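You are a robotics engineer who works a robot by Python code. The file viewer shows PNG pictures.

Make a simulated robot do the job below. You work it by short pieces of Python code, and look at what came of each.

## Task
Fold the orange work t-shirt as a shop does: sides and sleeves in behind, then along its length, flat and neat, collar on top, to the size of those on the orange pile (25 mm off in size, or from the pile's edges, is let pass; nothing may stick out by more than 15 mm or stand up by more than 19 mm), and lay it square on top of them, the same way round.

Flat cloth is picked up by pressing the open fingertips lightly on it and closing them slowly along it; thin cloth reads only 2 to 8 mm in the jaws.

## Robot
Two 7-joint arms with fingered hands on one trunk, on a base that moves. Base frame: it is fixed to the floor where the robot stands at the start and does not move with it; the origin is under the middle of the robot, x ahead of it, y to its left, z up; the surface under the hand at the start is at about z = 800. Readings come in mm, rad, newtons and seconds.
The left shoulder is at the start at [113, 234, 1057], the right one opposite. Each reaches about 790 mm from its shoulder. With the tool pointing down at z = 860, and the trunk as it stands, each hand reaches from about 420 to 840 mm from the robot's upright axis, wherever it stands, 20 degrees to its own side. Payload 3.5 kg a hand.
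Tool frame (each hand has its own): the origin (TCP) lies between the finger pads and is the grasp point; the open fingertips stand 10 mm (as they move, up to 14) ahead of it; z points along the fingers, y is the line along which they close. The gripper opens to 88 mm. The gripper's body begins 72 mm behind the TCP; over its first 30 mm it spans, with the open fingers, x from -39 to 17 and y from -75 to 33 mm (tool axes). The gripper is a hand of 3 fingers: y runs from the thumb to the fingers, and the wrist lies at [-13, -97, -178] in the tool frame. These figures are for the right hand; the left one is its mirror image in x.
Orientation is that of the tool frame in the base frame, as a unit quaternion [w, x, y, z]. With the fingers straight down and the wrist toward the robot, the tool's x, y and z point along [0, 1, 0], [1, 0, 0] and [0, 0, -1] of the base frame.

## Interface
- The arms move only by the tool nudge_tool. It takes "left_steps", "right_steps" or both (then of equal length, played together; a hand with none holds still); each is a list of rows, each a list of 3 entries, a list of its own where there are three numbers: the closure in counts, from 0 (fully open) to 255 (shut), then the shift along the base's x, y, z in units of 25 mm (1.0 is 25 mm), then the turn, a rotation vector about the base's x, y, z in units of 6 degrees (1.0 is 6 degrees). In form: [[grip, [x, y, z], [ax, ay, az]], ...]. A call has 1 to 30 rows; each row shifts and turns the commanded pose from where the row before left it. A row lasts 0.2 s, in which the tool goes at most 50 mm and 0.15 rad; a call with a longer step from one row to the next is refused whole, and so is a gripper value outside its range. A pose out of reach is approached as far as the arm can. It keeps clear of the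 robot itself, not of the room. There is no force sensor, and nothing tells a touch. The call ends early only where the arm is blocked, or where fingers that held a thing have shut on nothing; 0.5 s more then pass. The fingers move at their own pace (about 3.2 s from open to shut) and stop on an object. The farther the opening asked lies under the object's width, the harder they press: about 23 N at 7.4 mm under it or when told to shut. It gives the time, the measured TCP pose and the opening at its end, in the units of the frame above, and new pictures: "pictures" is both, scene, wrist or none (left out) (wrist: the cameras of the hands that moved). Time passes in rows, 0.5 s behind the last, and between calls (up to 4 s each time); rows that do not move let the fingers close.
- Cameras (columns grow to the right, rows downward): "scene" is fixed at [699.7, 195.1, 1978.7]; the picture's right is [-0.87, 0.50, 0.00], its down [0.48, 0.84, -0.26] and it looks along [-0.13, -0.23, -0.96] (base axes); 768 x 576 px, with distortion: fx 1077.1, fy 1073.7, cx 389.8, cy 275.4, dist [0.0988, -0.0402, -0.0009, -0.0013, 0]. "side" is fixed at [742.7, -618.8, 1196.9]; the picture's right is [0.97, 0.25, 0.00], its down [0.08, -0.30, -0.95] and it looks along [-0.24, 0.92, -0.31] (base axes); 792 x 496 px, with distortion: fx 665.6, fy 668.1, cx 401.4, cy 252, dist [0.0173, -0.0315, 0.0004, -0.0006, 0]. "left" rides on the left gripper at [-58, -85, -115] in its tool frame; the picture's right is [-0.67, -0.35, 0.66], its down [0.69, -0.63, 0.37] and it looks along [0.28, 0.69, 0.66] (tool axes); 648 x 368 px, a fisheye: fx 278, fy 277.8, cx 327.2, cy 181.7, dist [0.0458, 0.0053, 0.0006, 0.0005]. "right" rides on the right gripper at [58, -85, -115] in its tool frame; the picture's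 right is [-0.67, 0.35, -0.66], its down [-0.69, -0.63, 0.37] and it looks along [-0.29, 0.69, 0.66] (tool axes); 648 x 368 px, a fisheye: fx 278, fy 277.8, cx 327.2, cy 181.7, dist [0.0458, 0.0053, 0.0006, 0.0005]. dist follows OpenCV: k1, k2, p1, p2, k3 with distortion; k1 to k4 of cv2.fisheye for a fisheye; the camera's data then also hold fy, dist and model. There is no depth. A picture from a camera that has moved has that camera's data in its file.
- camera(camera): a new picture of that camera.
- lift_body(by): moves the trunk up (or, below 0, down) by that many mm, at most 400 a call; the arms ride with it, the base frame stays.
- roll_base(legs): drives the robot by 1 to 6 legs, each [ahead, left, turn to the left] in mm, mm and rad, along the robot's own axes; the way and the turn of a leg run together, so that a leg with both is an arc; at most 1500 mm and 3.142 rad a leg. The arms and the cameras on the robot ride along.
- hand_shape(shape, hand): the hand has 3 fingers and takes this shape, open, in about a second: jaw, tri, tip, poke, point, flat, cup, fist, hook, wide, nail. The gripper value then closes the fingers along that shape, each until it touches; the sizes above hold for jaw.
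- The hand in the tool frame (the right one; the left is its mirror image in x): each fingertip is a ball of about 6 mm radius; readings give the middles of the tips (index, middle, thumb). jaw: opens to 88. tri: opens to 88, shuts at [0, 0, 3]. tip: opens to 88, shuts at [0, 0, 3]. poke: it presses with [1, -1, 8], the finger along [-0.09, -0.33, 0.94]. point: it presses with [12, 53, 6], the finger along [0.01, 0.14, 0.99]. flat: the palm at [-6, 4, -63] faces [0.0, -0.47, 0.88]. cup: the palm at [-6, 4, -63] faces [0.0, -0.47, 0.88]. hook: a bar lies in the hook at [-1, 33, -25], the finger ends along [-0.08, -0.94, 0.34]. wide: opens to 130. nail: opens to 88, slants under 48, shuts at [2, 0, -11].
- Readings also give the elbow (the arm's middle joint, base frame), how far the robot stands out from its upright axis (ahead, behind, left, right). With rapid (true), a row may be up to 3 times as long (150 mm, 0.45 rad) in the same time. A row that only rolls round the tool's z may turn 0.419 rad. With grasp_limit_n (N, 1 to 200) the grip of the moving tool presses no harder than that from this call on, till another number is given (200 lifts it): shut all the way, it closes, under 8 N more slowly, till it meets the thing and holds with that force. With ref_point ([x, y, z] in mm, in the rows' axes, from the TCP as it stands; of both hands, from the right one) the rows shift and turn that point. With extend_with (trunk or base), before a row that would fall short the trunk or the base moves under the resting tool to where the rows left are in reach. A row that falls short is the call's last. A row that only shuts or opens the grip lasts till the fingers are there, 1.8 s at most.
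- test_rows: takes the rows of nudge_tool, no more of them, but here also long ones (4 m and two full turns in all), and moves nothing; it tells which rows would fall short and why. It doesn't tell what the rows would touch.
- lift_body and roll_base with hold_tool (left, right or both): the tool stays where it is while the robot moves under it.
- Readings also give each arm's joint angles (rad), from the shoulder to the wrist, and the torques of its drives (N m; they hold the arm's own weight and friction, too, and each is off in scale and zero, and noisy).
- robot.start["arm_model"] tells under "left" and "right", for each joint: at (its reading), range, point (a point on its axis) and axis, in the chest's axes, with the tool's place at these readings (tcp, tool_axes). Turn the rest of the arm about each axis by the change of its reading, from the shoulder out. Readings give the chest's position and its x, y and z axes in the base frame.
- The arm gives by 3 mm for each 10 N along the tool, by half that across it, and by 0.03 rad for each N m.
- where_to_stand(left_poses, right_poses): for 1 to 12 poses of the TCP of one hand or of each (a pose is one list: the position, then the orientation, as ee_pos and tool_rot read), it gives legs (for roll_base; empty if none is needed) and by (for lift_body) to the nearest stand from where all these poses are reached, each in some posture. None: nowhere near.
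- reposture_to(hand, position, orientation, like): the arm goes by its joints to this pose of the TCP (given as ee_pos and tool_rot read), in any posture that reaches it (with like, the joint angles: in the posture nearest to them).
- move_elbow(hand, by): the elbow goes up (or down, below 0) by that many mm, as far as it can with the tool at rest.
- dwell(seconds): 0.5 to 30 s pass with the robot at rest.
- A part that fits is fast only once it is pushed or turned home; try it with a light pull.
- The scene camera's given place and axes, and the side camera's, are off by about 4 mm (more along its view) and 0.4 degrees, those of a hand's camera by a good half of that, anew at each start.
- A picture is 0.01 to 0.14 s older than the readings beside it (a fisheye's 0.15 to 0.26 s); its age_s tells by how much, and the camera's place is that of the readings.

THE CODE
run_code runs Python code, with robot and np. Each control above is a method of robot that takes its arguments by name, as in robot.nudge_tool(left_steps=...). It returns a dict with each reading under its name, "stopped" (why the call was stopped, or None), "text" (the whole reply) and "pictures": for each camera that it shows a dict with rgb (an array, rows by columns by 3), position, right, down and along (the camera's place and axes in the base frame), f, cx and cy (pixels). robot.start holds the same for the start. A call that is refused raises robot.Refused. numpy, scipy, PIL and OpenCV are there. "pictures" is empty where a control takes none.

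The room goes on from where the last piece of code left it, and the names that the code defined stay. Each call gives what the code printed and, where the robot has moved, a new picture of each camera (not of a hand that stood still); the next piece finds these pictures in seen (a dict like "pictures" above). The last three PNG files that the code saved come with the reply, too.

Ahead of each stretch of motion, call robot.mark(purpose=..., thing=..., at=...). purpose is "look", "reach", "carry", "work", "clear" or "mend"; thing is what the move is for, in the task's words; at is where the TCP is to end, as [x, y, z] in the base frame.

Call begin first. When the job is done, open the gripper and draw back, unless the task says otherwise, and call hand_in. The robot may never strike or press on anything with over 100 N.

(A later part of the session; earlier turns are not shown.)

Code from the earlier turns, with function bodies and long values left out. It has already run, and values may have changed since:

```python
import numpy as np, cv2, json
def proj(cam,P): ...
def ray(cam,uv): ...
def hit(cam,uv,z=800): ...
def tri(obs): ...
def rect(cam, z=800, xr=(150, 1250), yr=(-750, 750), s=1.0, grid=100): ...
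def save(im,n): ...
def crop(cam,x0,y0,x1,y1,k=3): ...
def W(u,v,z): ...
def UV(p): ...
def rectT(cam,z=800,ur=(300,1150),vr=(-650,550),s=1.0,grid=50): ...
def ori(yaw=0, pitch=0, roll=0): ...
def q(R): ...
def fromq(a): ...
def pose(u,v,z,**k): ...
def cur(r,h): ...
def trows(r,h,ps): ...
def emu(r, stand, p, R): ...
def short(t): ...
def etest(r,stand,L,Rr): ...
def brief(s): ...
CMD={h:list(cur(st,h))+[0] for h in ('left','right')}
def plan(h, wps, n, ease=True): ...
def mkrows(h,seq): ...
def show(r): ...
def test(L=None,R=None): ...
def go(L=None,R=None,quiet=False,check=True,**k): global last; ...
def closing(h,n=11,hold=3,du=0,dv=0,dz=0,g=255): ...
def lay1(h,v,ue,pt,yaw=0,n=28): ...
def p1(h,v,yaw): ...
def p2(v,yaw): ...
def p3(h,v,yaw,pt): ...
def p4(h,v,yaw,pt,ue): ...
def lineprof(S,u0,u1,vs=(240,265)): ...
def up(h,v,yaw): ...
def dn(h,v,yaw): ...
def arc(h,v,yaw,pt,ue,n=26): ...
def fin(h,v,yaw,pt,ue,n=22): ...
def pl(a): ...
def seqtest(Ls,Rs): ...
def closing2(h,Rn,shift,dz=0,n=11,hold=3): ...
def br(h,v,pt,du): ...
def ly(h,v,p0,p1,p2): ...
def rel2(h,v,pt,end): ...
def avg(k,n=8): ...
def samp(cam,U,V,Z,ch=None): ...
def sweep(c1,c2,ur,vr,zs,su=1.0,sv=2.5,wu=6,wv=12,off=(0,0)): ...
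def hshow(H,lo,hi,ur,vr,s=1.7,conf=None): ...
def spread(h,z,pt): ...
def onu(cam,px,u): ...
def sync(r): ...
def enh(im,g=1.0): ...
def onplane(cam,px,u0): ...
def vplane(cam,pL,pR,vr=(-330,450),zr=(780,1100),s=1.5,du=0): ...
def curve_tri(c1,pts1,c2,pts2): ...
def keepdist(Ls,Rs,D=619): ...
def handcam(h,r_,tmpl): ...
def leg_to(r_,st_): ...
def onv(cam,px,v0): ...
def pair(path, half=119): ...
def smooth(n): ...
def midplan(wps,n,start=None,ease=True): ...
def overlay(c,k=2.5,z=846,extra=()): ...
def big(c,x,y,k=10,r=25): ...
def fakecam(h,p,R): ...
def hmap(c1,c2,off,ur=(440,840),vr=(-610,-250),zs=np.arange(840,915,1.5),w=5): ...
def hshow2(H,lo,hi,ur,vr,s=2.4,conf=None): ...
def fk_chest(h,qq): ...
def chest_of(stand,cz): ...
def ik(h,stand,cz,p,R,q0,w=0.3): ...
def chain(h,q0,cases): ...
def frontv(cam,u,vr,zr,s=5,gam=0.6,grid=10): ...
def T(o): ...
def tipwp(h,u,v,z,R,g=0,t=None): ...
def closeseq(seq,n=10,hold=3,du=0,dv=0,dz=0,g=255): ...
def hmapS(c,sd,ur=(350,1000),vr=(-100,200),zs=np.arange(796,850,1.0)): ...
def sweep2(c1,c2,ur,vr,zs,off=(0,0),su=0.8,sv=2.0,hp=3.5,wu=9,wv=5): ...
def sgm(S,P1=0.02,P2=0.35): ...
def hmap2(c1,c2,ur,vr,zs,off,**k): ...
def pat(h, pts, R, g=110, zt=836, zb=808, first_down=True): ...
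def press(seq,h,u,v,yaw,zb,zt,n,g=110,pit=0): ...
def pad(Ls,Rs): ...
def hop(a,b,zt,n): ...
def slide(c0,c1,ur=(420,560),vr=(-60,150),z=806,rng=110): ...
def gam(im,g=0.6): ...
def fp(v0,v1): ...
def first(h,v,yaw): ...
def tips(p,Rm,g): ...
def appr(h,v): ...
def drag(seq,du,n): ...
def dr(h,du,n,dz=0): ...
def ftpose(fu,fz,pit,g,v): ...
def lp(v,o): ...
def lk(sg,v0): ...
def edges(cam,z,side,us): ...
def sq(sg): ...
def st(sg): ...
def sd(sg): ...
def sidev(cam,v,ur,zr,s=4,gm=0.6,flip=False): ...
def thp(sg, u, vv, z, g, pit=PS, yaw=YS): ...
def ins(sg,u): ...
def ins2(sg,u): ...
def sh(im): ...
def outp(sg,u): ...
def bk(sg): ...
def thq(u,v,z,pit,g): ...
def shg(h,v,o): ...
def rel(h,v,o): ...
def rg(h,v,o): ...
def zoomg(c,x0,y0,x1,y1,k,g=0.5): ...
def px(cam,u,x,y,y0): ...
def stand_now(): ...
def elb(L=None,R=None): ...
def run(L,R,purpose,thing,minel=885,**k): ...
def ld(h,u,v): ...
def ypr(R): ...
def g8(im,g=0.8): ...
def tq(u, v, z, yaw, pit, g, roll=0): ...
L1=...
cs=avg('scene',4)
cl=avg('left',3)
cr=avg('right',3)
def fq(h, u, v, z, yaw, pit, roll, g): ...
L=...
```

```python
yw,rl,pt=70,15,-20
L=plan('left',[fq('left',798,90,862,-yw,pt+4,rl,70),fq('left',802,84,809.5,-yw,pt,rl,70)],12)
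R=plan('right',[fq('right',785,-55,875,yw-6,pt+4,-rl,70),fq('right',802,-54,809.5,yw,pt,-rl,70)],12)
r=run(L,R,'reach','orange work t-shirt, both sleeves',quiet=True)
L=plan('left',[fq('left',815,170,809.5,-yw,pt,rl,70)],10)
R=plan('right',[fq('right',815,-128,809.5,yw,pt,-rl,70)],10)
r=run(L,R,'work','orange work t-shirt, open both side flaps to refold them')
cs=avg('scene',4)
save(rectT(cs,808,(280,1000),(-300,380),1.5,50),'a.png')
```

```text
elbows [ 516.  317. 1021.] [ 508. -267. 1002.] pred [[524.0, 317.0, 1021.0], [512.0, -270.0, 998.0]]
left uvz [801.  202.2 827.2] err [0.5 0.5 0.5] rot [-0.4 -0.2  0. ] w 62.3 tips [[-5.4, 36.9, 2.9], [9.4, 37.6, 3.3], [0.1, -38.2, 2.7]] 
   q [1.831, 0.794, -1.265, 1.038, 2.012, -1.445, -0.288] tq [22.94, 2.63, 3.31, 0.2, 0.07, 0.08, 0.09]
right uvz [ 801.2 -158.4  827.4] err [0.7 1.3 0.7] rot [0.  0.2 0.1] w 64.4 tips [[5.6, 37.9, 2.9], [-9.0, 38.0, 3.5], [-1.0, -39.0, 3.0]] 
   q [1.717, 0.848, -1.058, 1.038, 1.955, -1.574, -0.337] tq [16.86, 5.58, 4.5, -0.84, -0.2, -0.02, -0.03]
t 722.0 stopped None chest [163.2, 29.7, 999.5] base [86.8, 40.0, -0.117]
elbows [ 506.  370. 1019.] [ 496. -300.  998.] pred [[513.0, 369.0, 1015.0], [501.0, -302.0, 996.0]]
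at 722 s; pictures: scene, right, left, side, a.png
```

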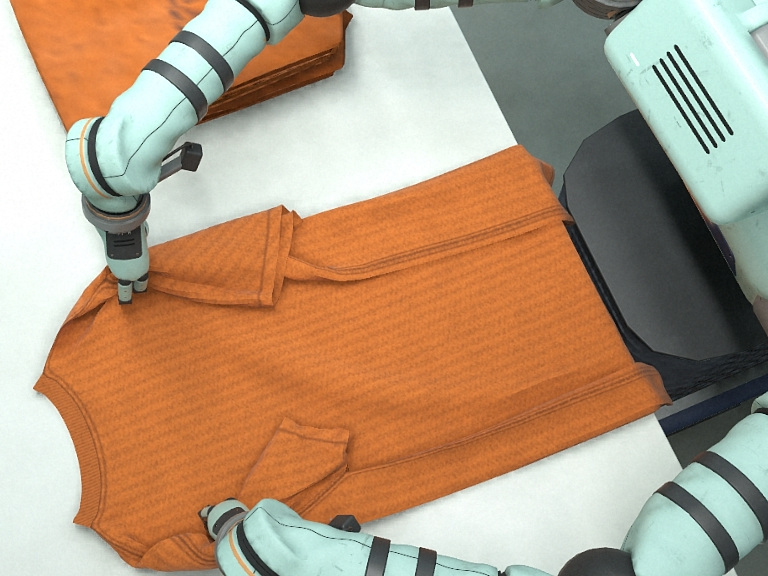

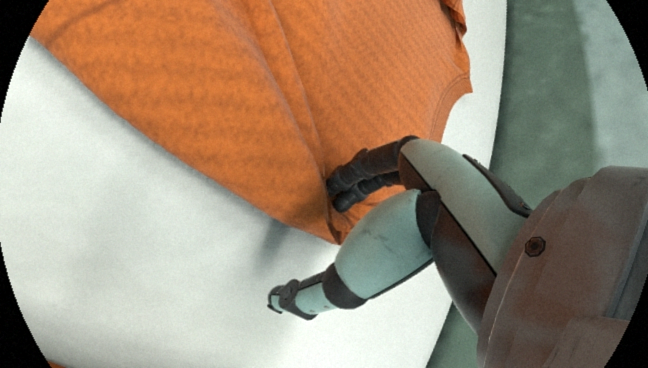

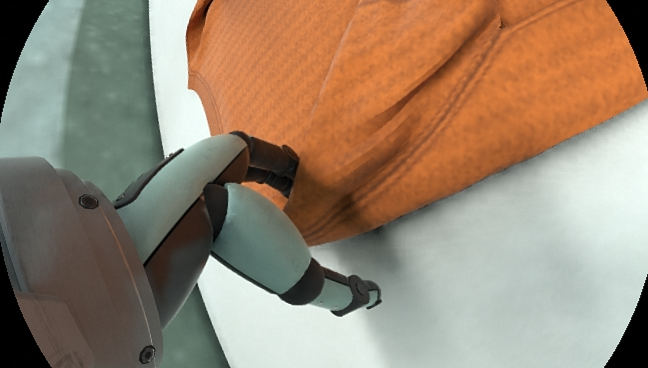

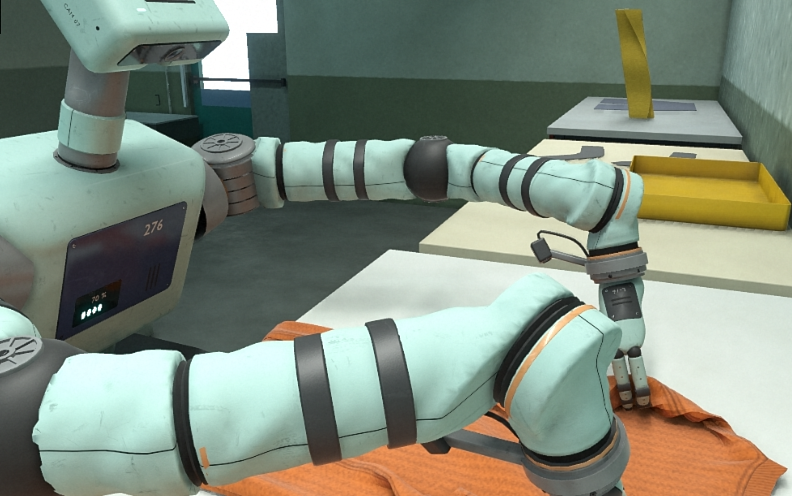

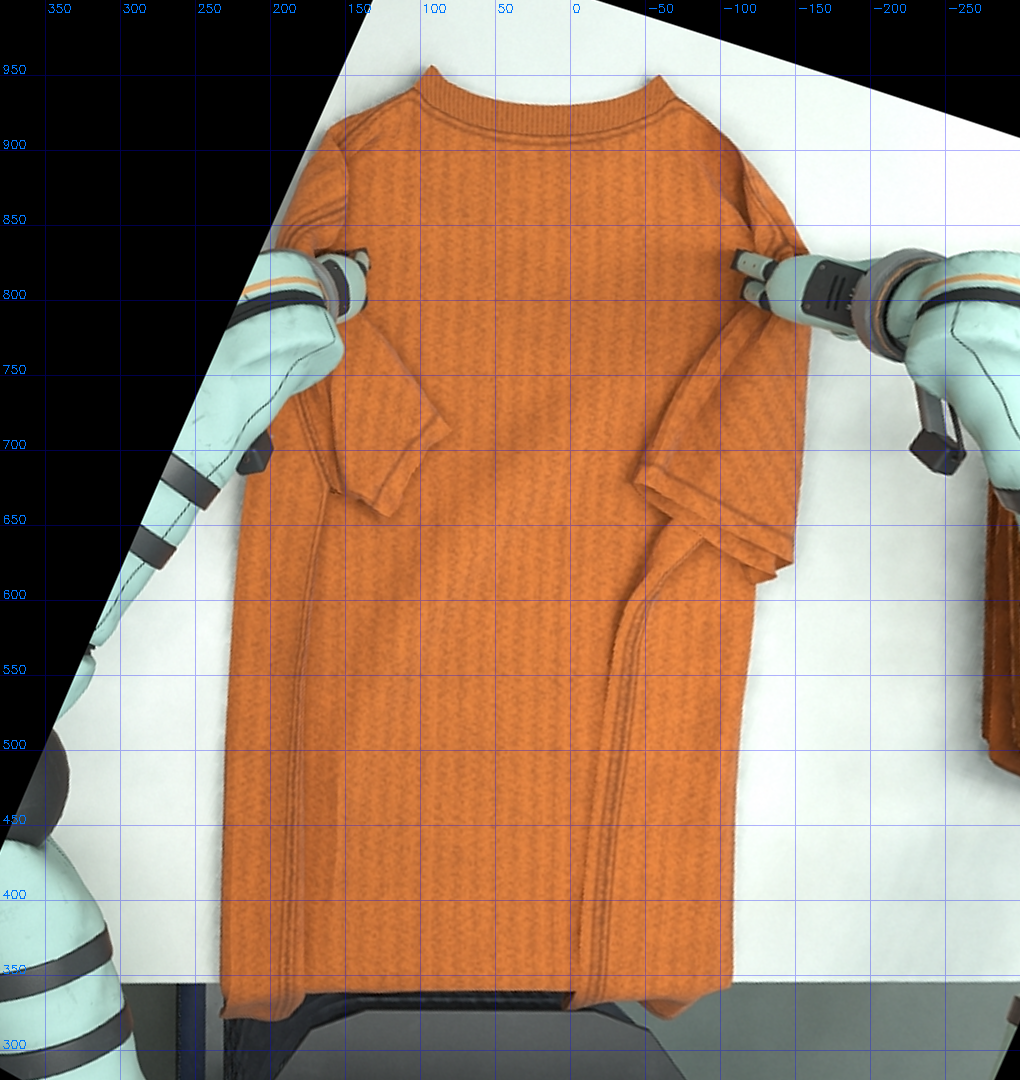

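```python
L=plan('left',[fq('left',815,172,806.5,-yw,pt,rl,70)+(1,),fq('left',815,172,806.5,-yw,pt,rl,70)+(6,)],12,ease=False)
R=plan('right',[fq('right',815,-128,810,yw,pt,-rl,70)+(2,),fq('right',834,-166,810,yw-3,pt,-rl-2,85)+(7,),fq('right',850,-200,810,yw-6,pt,-rl-3,100)+(12,)],12,ease=False)
r=run(L,R,'work','orange work t-shirt, open the right shoulder to refold it')
cs=avg('scene',4); cl=avg('left',3); cr=avg('right',3)
save(rectT(cs,808,(280,1000),(-300,380),1.5,50),'a.png')
save(zoomg(cr,60,20,460,340,3,0.7),'b.png'); save(zoomg(cl,200,20,560,340,3,0.7),'c.png')
```

```text
left uvz [801.  203.9 824.5] err [0.5 0.2 0.8] rot [-0.5 -0.2 -0. ] w 62.8 tips [[-5.1, 38.8, 3.0], [8.8, 38.3, 2.3], [0.1, -38.2, 2.7]] 
   q [1.824, 0.798, -1.264, 1.042, 2.007, -1.438, -0.291] tq [21.58, 2.59, 2.99, 0.21, 0.11, 0.0, 0.02]
right uvz [ 835.9 -224.9  826. ] err [1.7 0.7 0.4] rot [ 0.2  0.4 -0.2] w 54.5 tips [[5.3, 32.7, 3.5], [-9.1, 32.4, 3.3], [-0.1, -33.1, 3.0]] 
   q [1.723, 0.822, -1.018, 0.773, 1.906, -1.538, -0.517] tq [17.21, 5.43, 4.04, 0.0, -0.14, 0.08, 0.01]
t 725.2 stopped None chest [163.2, 29.4, 999.5] base [86.9, 40.0, -0.117]
elbows [ 505.  372. 1017.] [ 499. -293.  998.] pred [[513.0, 371.0, 1015.0], [503.0, -298.0, 995.0]]
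at 725 s; pictures: scene, right, side, a.png, b.png, c.png
```

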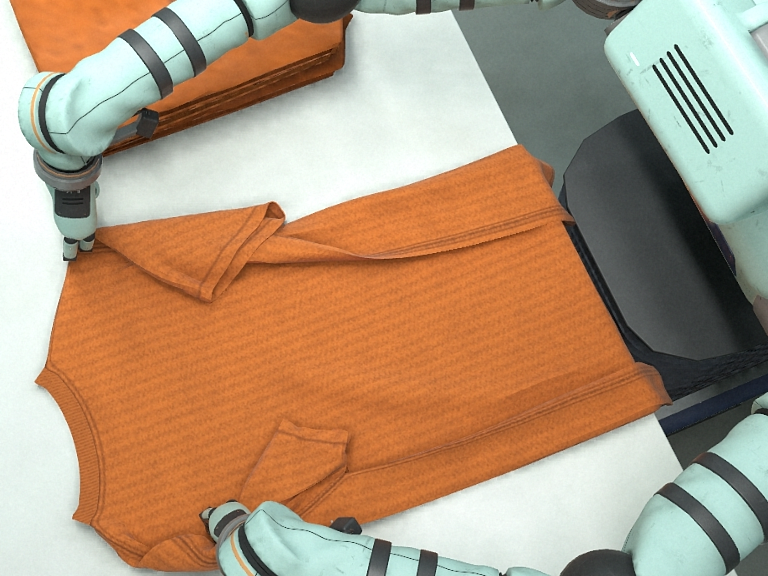

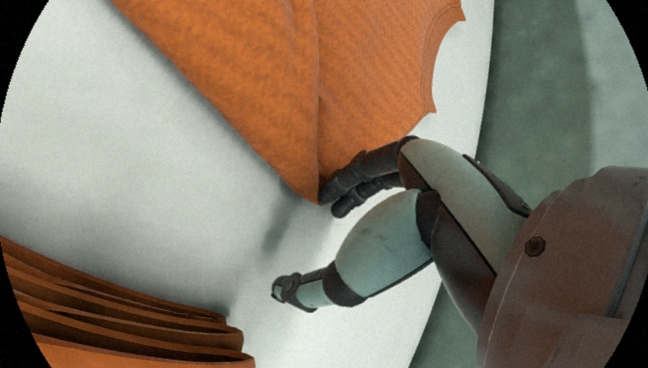

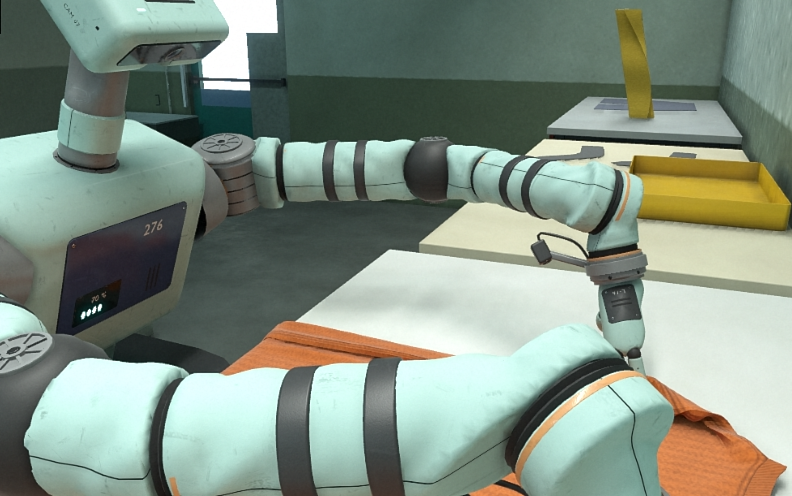

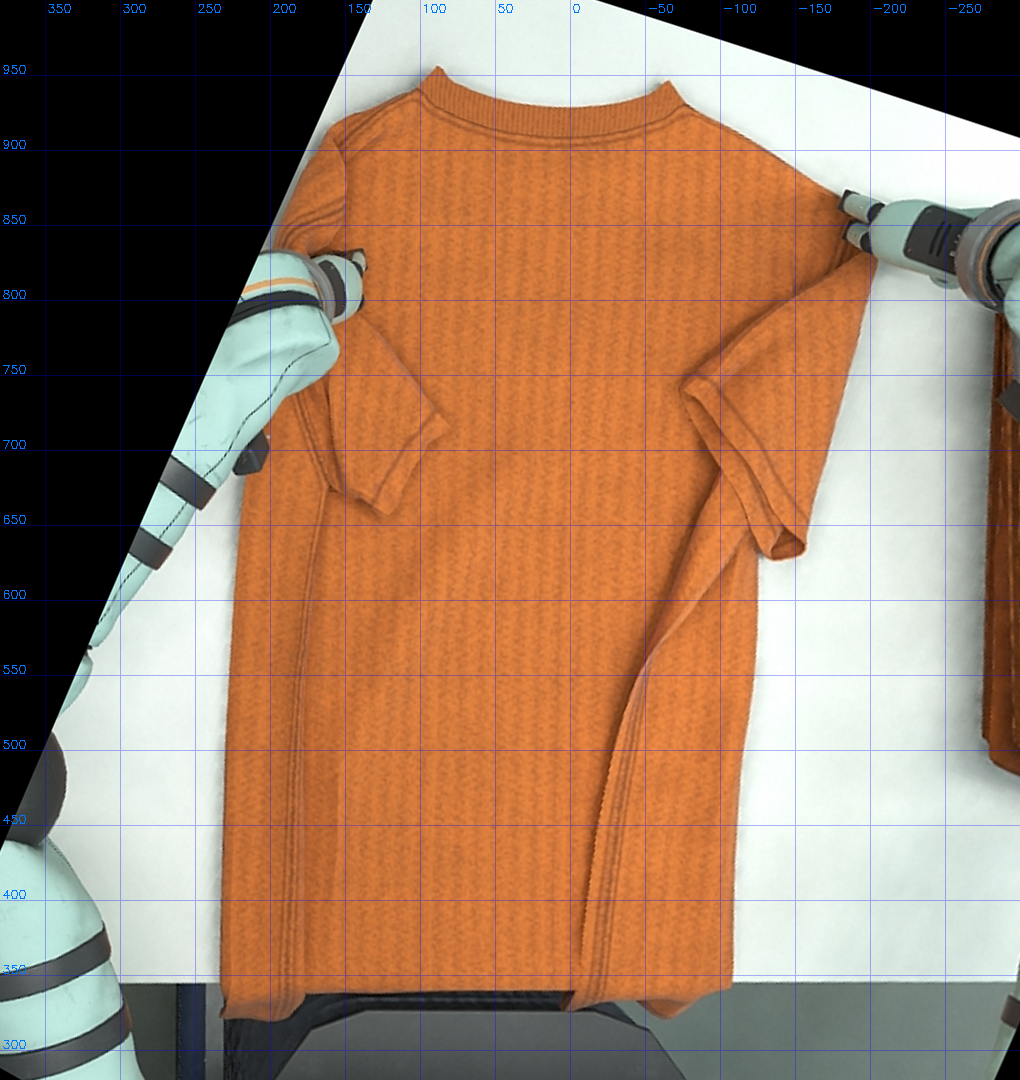

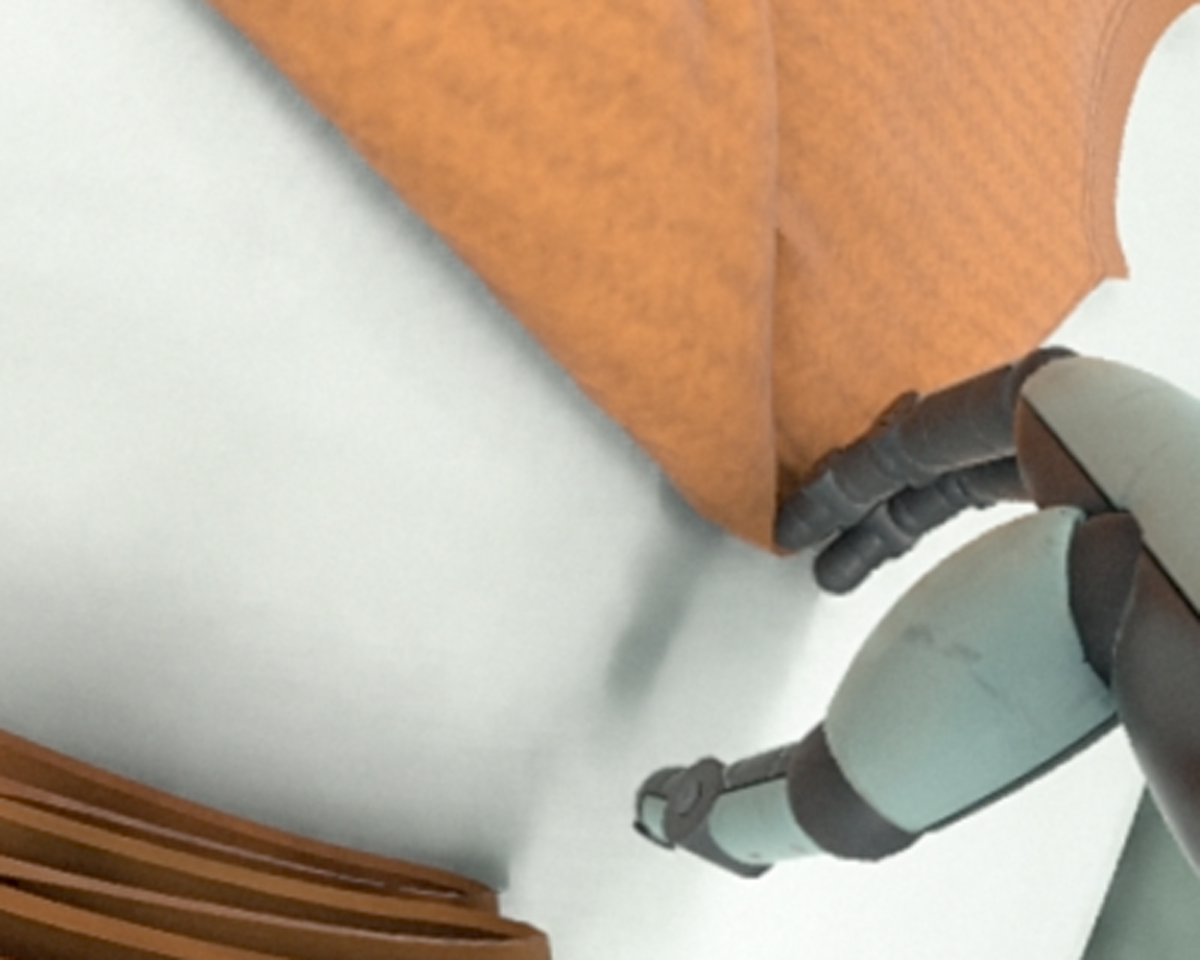

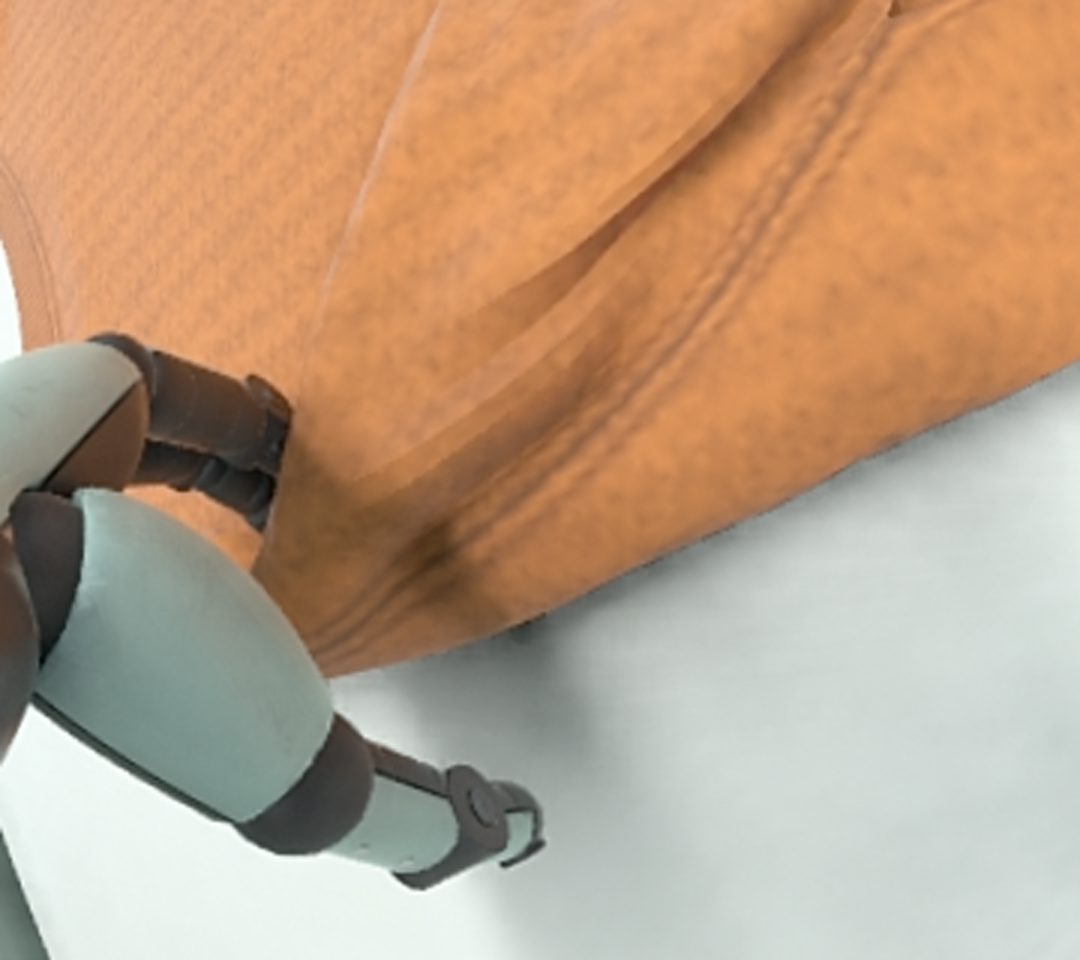

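```python
R=plan('right',[fq('right',847,-196,822,64,-12,-16,112)+(2,),fq('right',836,-180,820,64,-2,-13,128)+(4,),fq('right',835,-179,807,64,2,-12,128)+(7,),fq('right',834,-181,807,64,2,-12,235)+(16,),fq('right',834,-181,807.5,64,2,-12,255)+(18,)],18,ease=False)
L=plan('left',[fq('left',815,173,807,-yw,pt,rl,70)+(3,),fq('left',815,177,822,-yw,pt,rl,130)+(8,),fq('left',815,179,832,-yw,pt+4,rl,215)+(15,),fq('left',815,179,834,-yw,pt+6,rl,255)+(18,)],18,ease=False)
L+=[L[-1]]*3; R+=[R[-1]]*3
r=run(L,R,'reach','orange work t-shirt, both shoulders')
cs=avg('scene',4); cl=avg('left',3); cr=avg('right',3)
save(rectT(cs,808,(280,1000),(-300,380),1.5,50),'a.png')
save(np.hstack([zoomg(cr,160,100,420,340,3,0.7),zoomg(cl,230,100,490,340,3,0.7)]),'b.png')
```

```text
left uvz [810.4 184.8 841.3] err [ 0.6 -0.4  0.9] rot [-0.3 -0.2 -0. ] w 0.0 tips [[-7.7, 3.8, 4.5], [9.7, 3.2, 4.7], [-0.7, -7.7, 3.7]] 
   q [1.824, 0.784, -1.208, 1.012, 2.019, -1.388, -0.326] tq [23.09, 2.6, 3.32, 0.57, 0.19, 0.22, 0.07]
right uvz [ 829.  -186.7  812.1] err [1.1 1.  0.6] rot [-0.1  0.3 -0.1] w 5.3 tips [[6.7, 7.4, 2.3], [-9.1, 7.4, 2.2], [0.7, -1.8, -0.5]] 
   q [1.545, 0.913, -0.873, 0.955, 2.053, -1.278, -0.576] tq [15.04, 5.02, 3.71, 0.15, -0.01, -0.06, 0.02]
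t 729.9 stopped None chest [162.9, 29.4, 999.4] base [86.8, 40.0, -0.117]
elbows [ 507.  368. 1017.] [ 479. -332.  964.] pred [[514.0, 369.0, 1016.0], [482.0, -334.0, 958.0]]
at 731 s; pictures: scene, right, left, side, a.png, b.png
```

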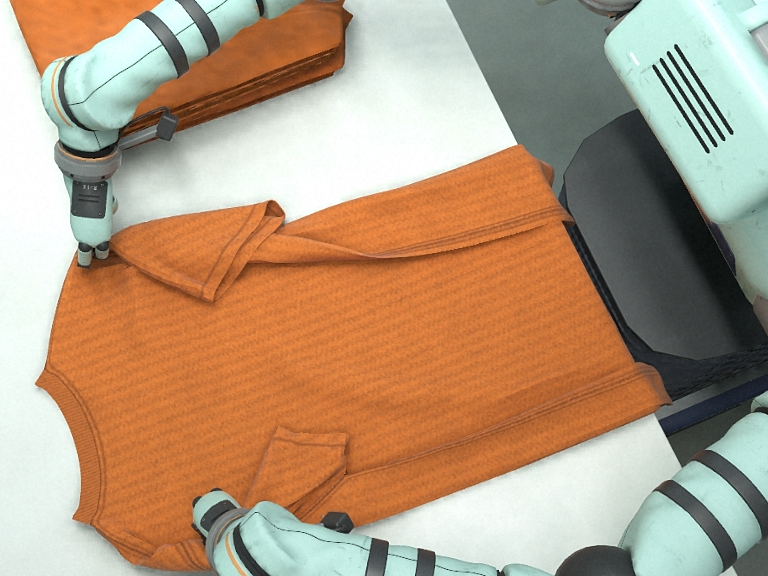

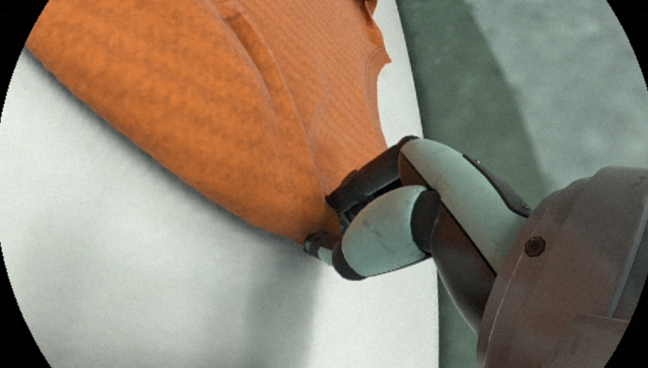

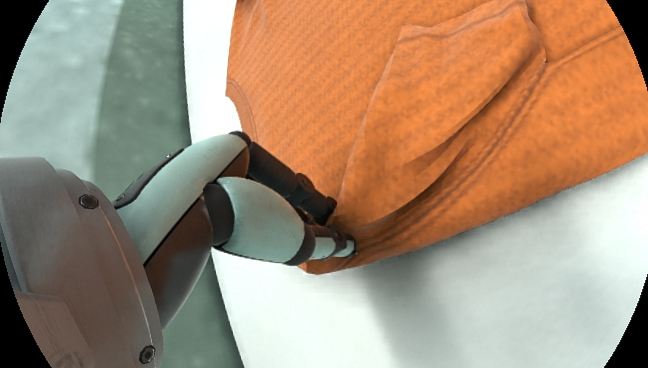

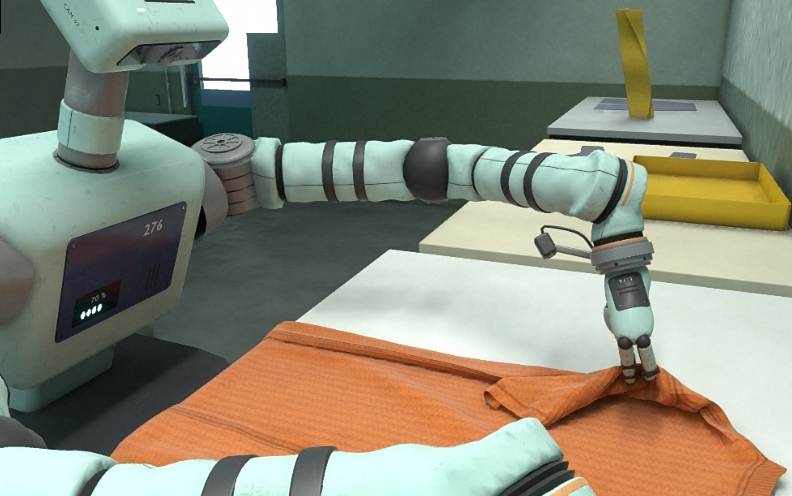

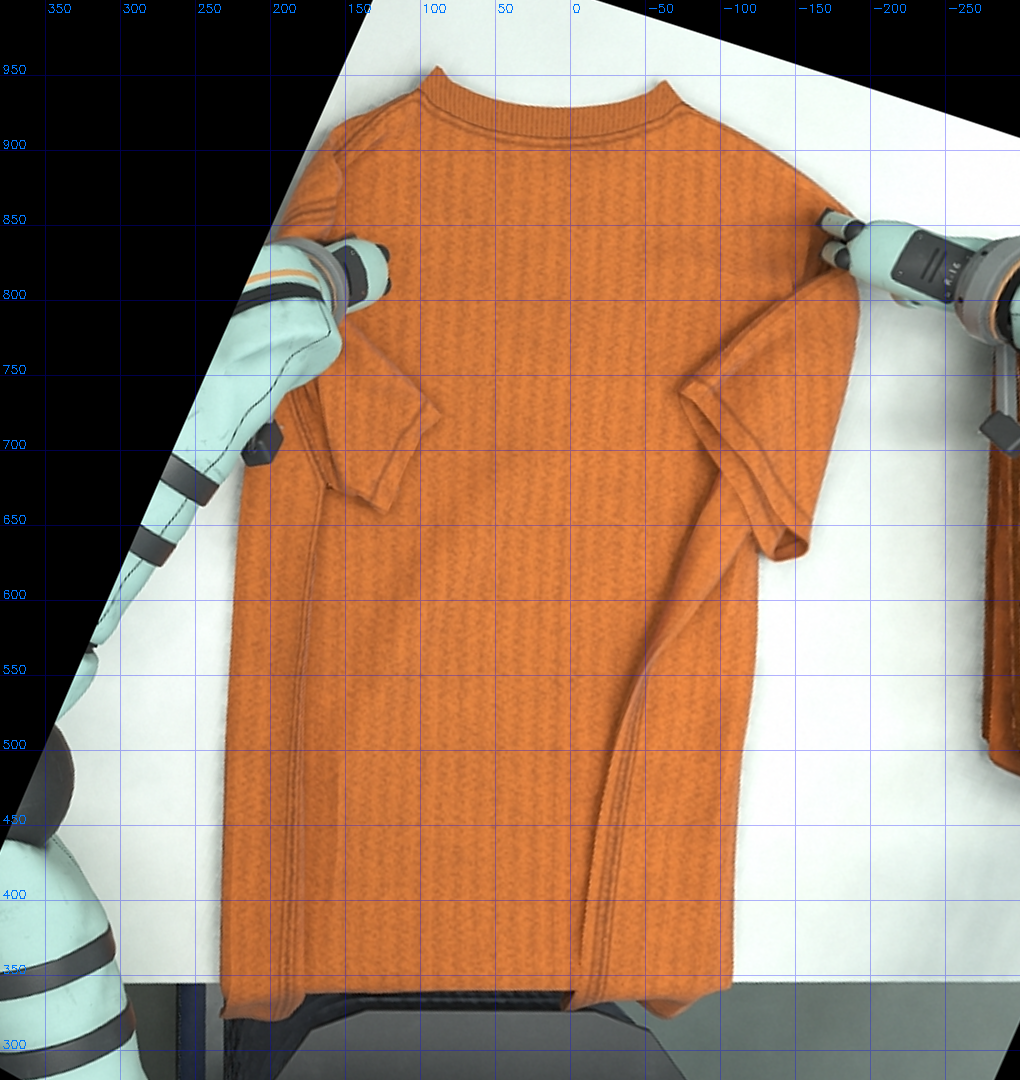

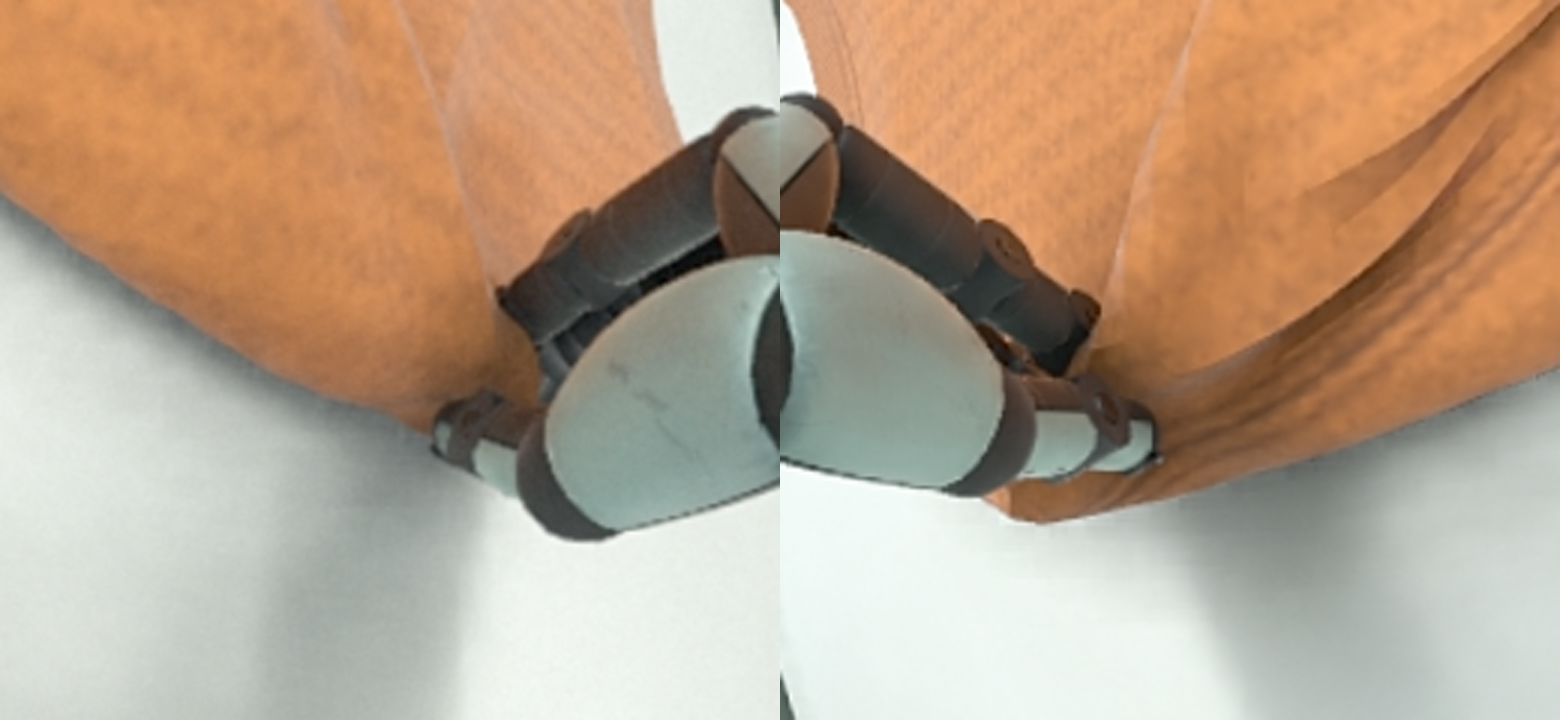

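```python
R=plan('right',[(831,-160,852,ori(66,0,-14),255),(832,-116,877,ori(68,-6,-16),255),(833,-75,858,ori(70,-12,-18),255),(834,-50,825,ori(72,-18,-19),255)],18)
L=plan('left',[(815,178,872,ori(-70,-10,16),255),(820,160,893,ori(-70,-8,16),255)],10)
L,R=pad(L,R)
r=run(L,R,'work','orange work t-shirt, fold the right side in')
cs=avg('scene',4); cl=avg('left',3); cr=avg('right',3)
save(rectT(cs,808,(280,1000),(-300,380),1.5,50),'a.png')
```

```text
left uvz [820.4 160.3 893.6] err [0.4 0.3 0.6] rot [-0.3 -0.2  0. ] w 0.0 tips [[-6.8, 5.8, 4.0], [11.2, 0.8, 3.5], [0.3, -6.3, 4.2]] 
   q [1.897, 0.764, -1.182, 0.963, 2.073, -1.372, -0.339] tq [23.43, 2.72, 3.38, 0.56, 0.11, 0.24, 0.03]
right uvz [835.5 -48.4 824.9] err [ 1.5  1.6 -0.1] rot [-0.   0.3  0.1] w 3.7 tips [[4.7, 7.2, 3.6], [-10.0, 7.8, 1.8], [-2.0, -0.3, -0.7]] 
   q [1.822, 0.517, -1.066, 0.707, 1.833, -1.463, -0.438] tq [17.83, 5.12, 3.61, -0.02, -0.1, 0.16, 0.04]
t 735.4 stopped None chest [162.8, 29.9, 1001.0] base [86.8, 40.0, -0.117]
elbows [ 508.  356. 1040.] [ 518. -198. 1000.] pred [[516.0, 357.0, 1034.0], [524.0, -205.0, 998.0]]
at 736 s; pictures: scene, right, left, side, a.png
```

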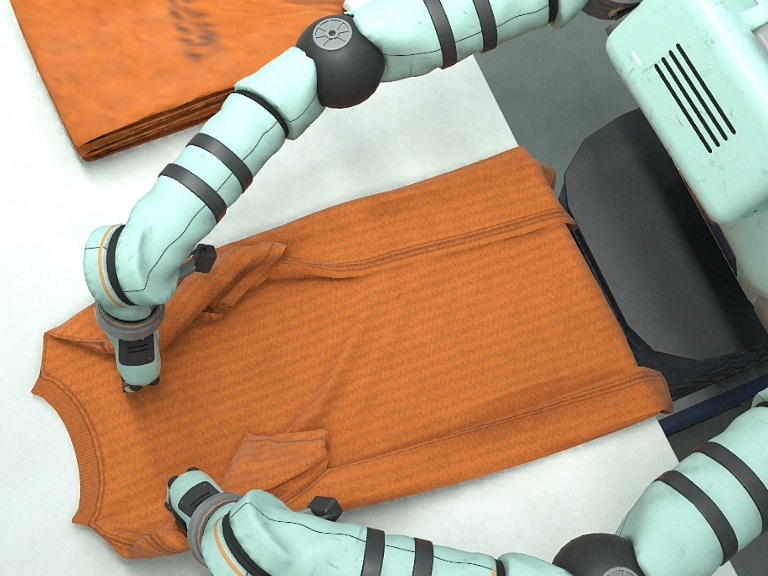

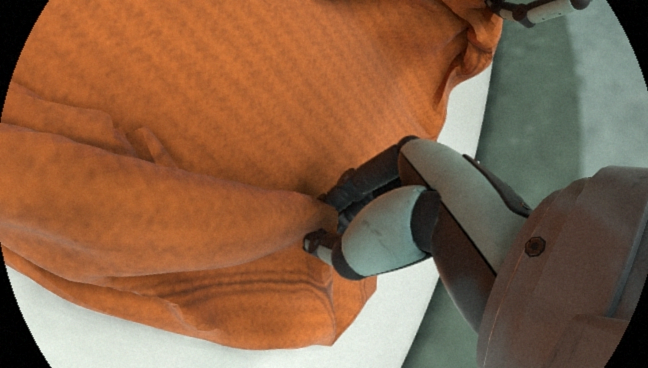

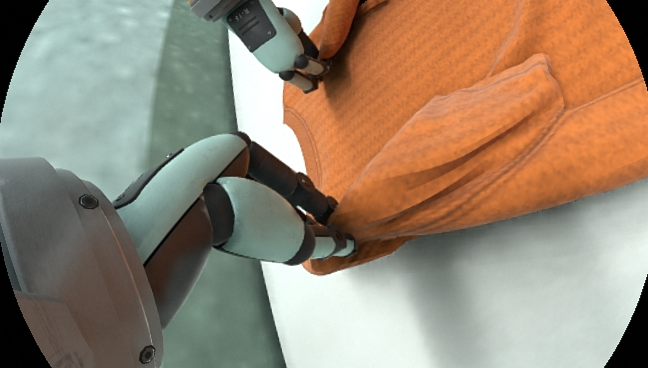

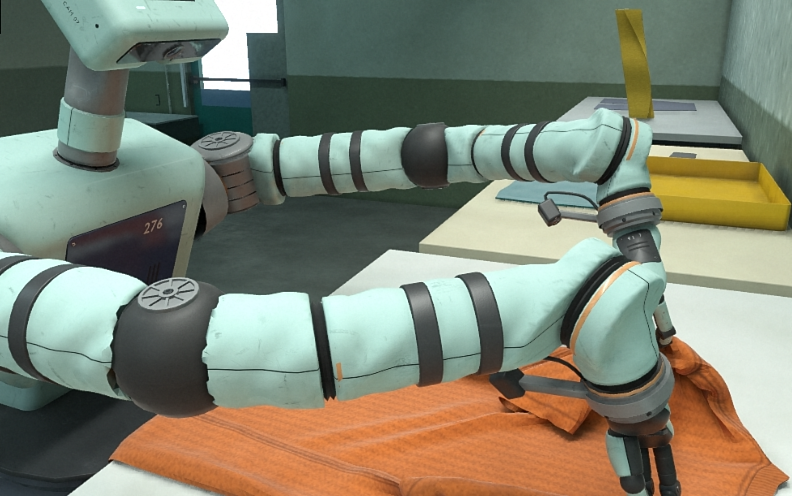

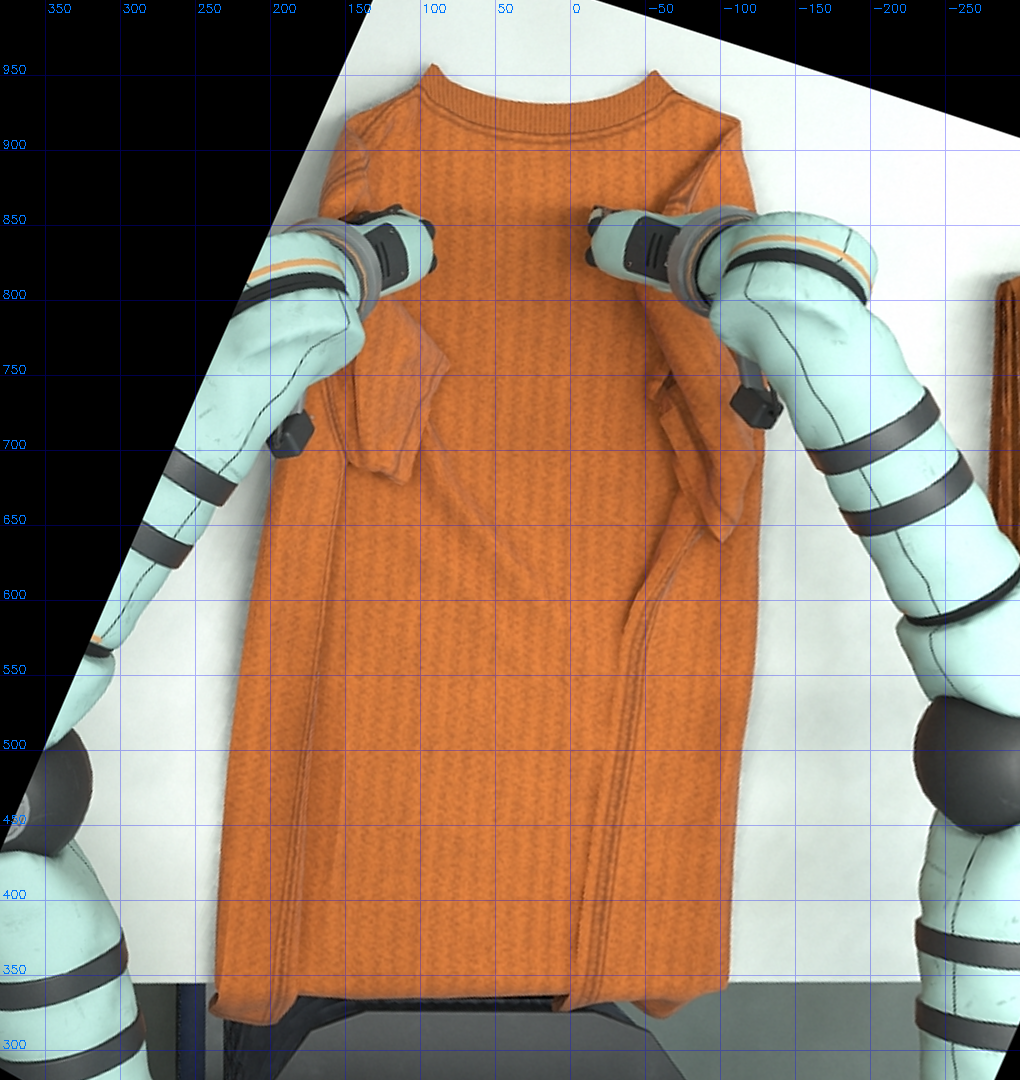

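```python
R=plan('right',[(835,-34,823,ori(72,-18,-19),255,3),(835,-32,826,ori(72,-12,-19),215,6),(834,-31,834,ori(72,-6,-18),170,10),(825,-45,885,ori(68,0,-14),140,14),(690,-165,945,ori(55,0,-4),110,26)],26,ease=False)
L=[tuple(CMD['left'])]*13+plan('left',[(823,112,888,ori(-71,-12,18),255),(826,68,858,ori(-72,-16,20),255),(828,42,827,ori(-72,-18,21),255)],15)
L,R=pad(L,R)
r=run(L,R,'work','orange work t-shirt, fold the left side in')
cs=avg('scene',4); cl=avg('left',3); cr=avg('right',3)
save(rectT(cs,808,(280,1000),(-300,380),1.5,50),'a.png')
```

```text
left uvz [830.7  40.2 827.1] err [ 2.7 -1.8  0.1] rot [-0.5 -0.2 -0.1] w 0.0 tips [[-6.8, 5.8, 4.0], [11.1, 0.3, 1.8], [-0.7, -6.0, 3.7]] 
   q [1.97, 0.229, -1.243, 0.389, 1.909, -1.335, -0.478] tq [24.05, 2.68, 1.6, 0.24, 0.15, 0.19, 0.08]
right uvz [ 691.  -164.1  944.8] err [ 1.   0.9 -0.2] rot [0.2 0.2 0.1] w 49.2 tips [[4.5, 29.9, 3.1], [-9.7, 31.4, 3.8], [0.5, -31.2, 2.9]] 
   q [1.681, 1.332, -0.923, 1.669, 2.197, -1.419, 0.182] tq [13.1, 4.1, 5.77, -1.74, -0.09, 0.26, 0.08]
t 742.6 stopped None chest [162.5, 28.4, 1000.0] base [86.8, 39.9, -0.117]
elbows [ 507.  196. 1014.] [ 412. -412. 1045.] pred [[516.0, 203.0, 1014.0], [417.0, -413.0, 1041.0]]
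at 743 s; pictures: scene, right, left, side, a.png
```

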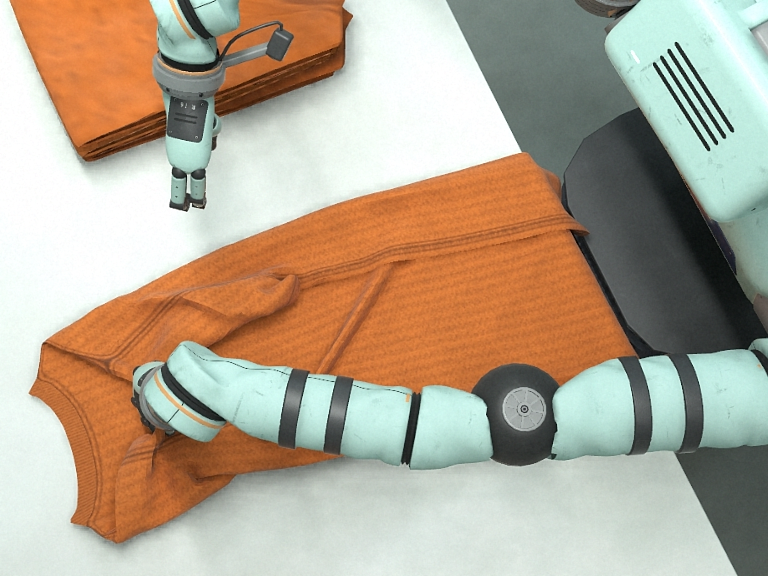

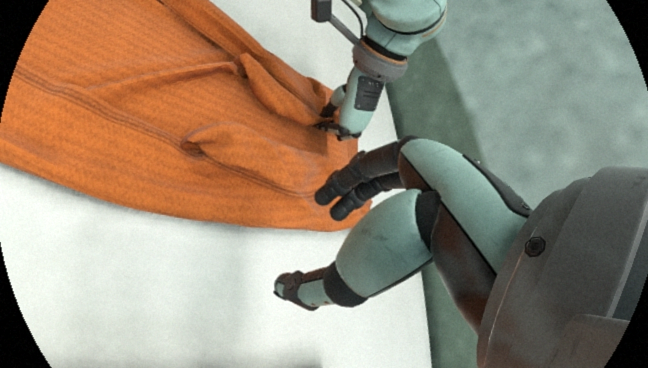

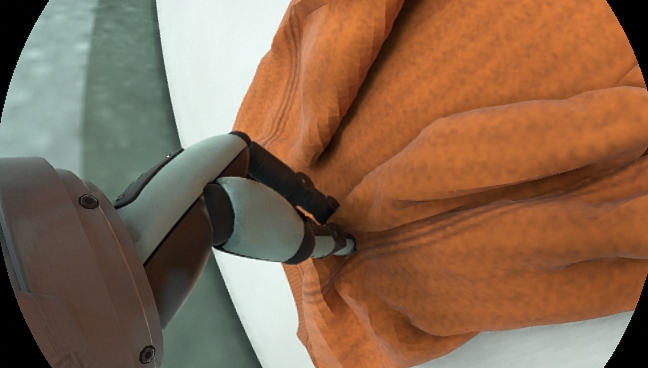

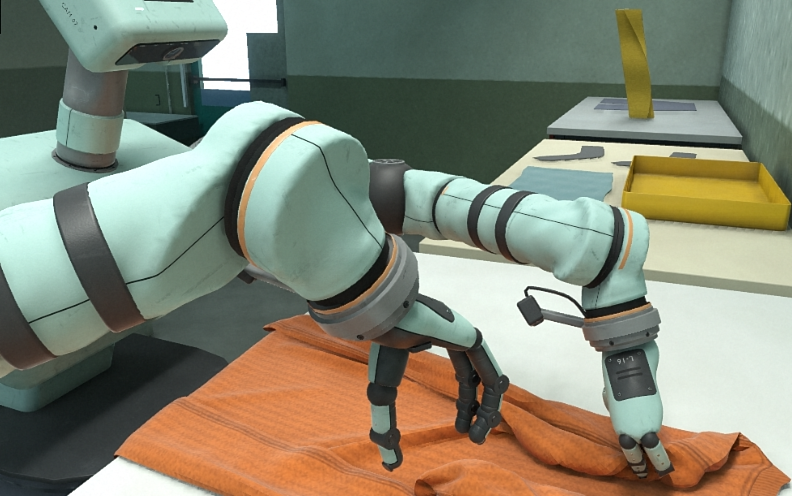

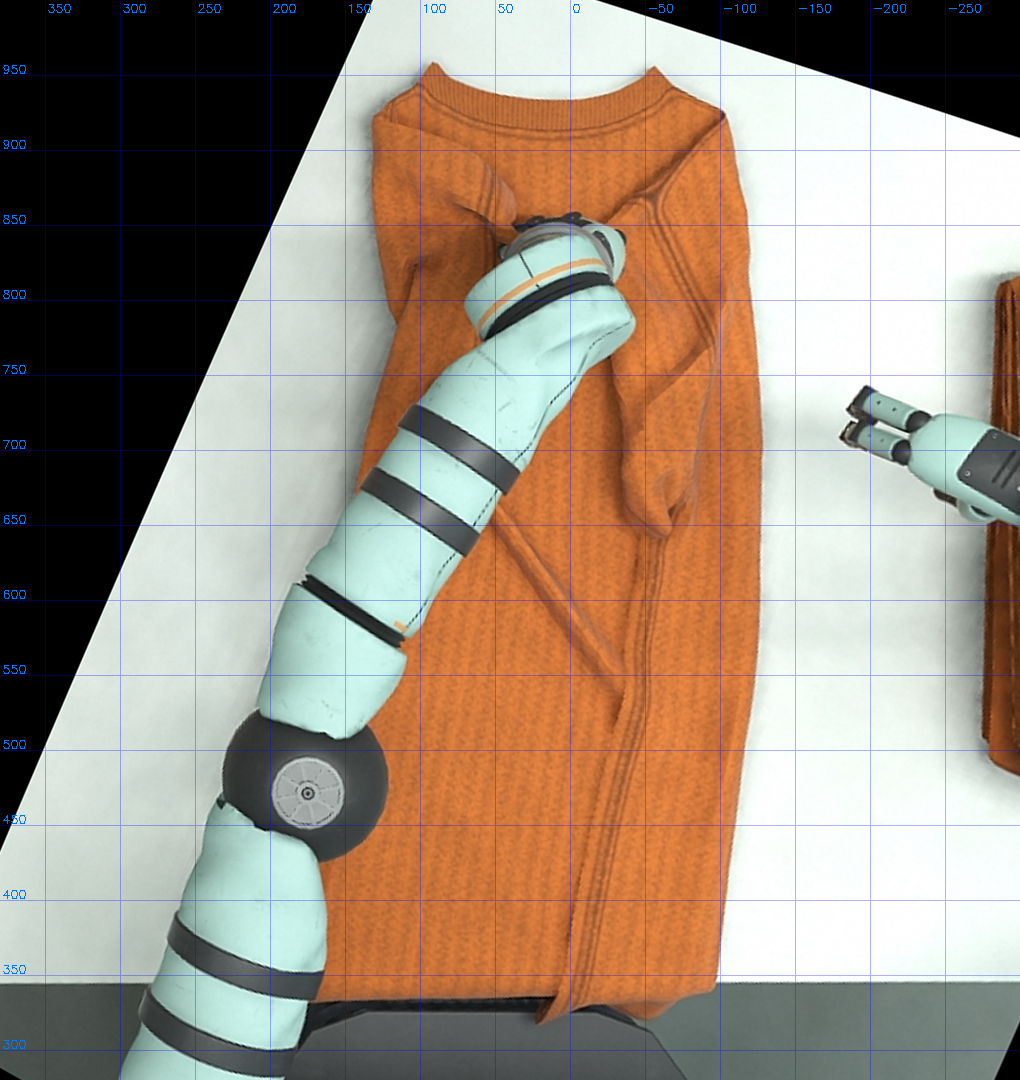

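```python
L=plan('left',[(824,62,846,ori(-72,-14,20),255),(820,84,842,ori(-72,-14,20),255),(822,78,826,ori(-72,-16,20),255)],10)
r=run(L,None,'mend','orange work t-shirt, left side fold')
cs=avg('scene',4); cl=avg('left',3); cr=avg('right',3)
save(rectT(cs,808,(280,1000),(-300,380),1.5,50),'a.png')
```

```text
left uvz [822.4  77.5 826.2] err [ 0.4 -0.5  0.2] rot [-0.5 -0.2 -0.4] w 0.0 tips [[-6.8, 5.8, 4.0], [11.1, 0.3, 1.8], [-0.7, -6.0, 3.7]] 
   q [1.913, 0.478, -1.299, 0.778, 1.923, -1.295, -0.344] tq [23.82, 2.48, 2.62, 0.04, 0.1, 0.14, 0.03]
right uvz [ 691.4 -164.5  945.1] err [1.4 0.5 0.1] rot [0.2 0.1 0.1] w 49.2 tips [[4.5, 29.9, 3.1], [-9.7, 31.4, 3.8], [0.5, -31.2, 2.9]] 
   q [1.681, 1.333, -0.922, 1.669, 2.201, -1.421, 0.18] tq [12.27, 4.43, 5.56, -1.73, -0.06, 0.27, -0.01]
t 745.1 stopped None chest [162.7, 28.7, 999.6] base [86.8, 40.0, -0.117]
elbows [ 519.  273. 1016.] [ 412. -412. 1045.] pred [[526.0, 271.0, 1010.0]]
at 745 s; pictures: scene, left, side, a.png
```

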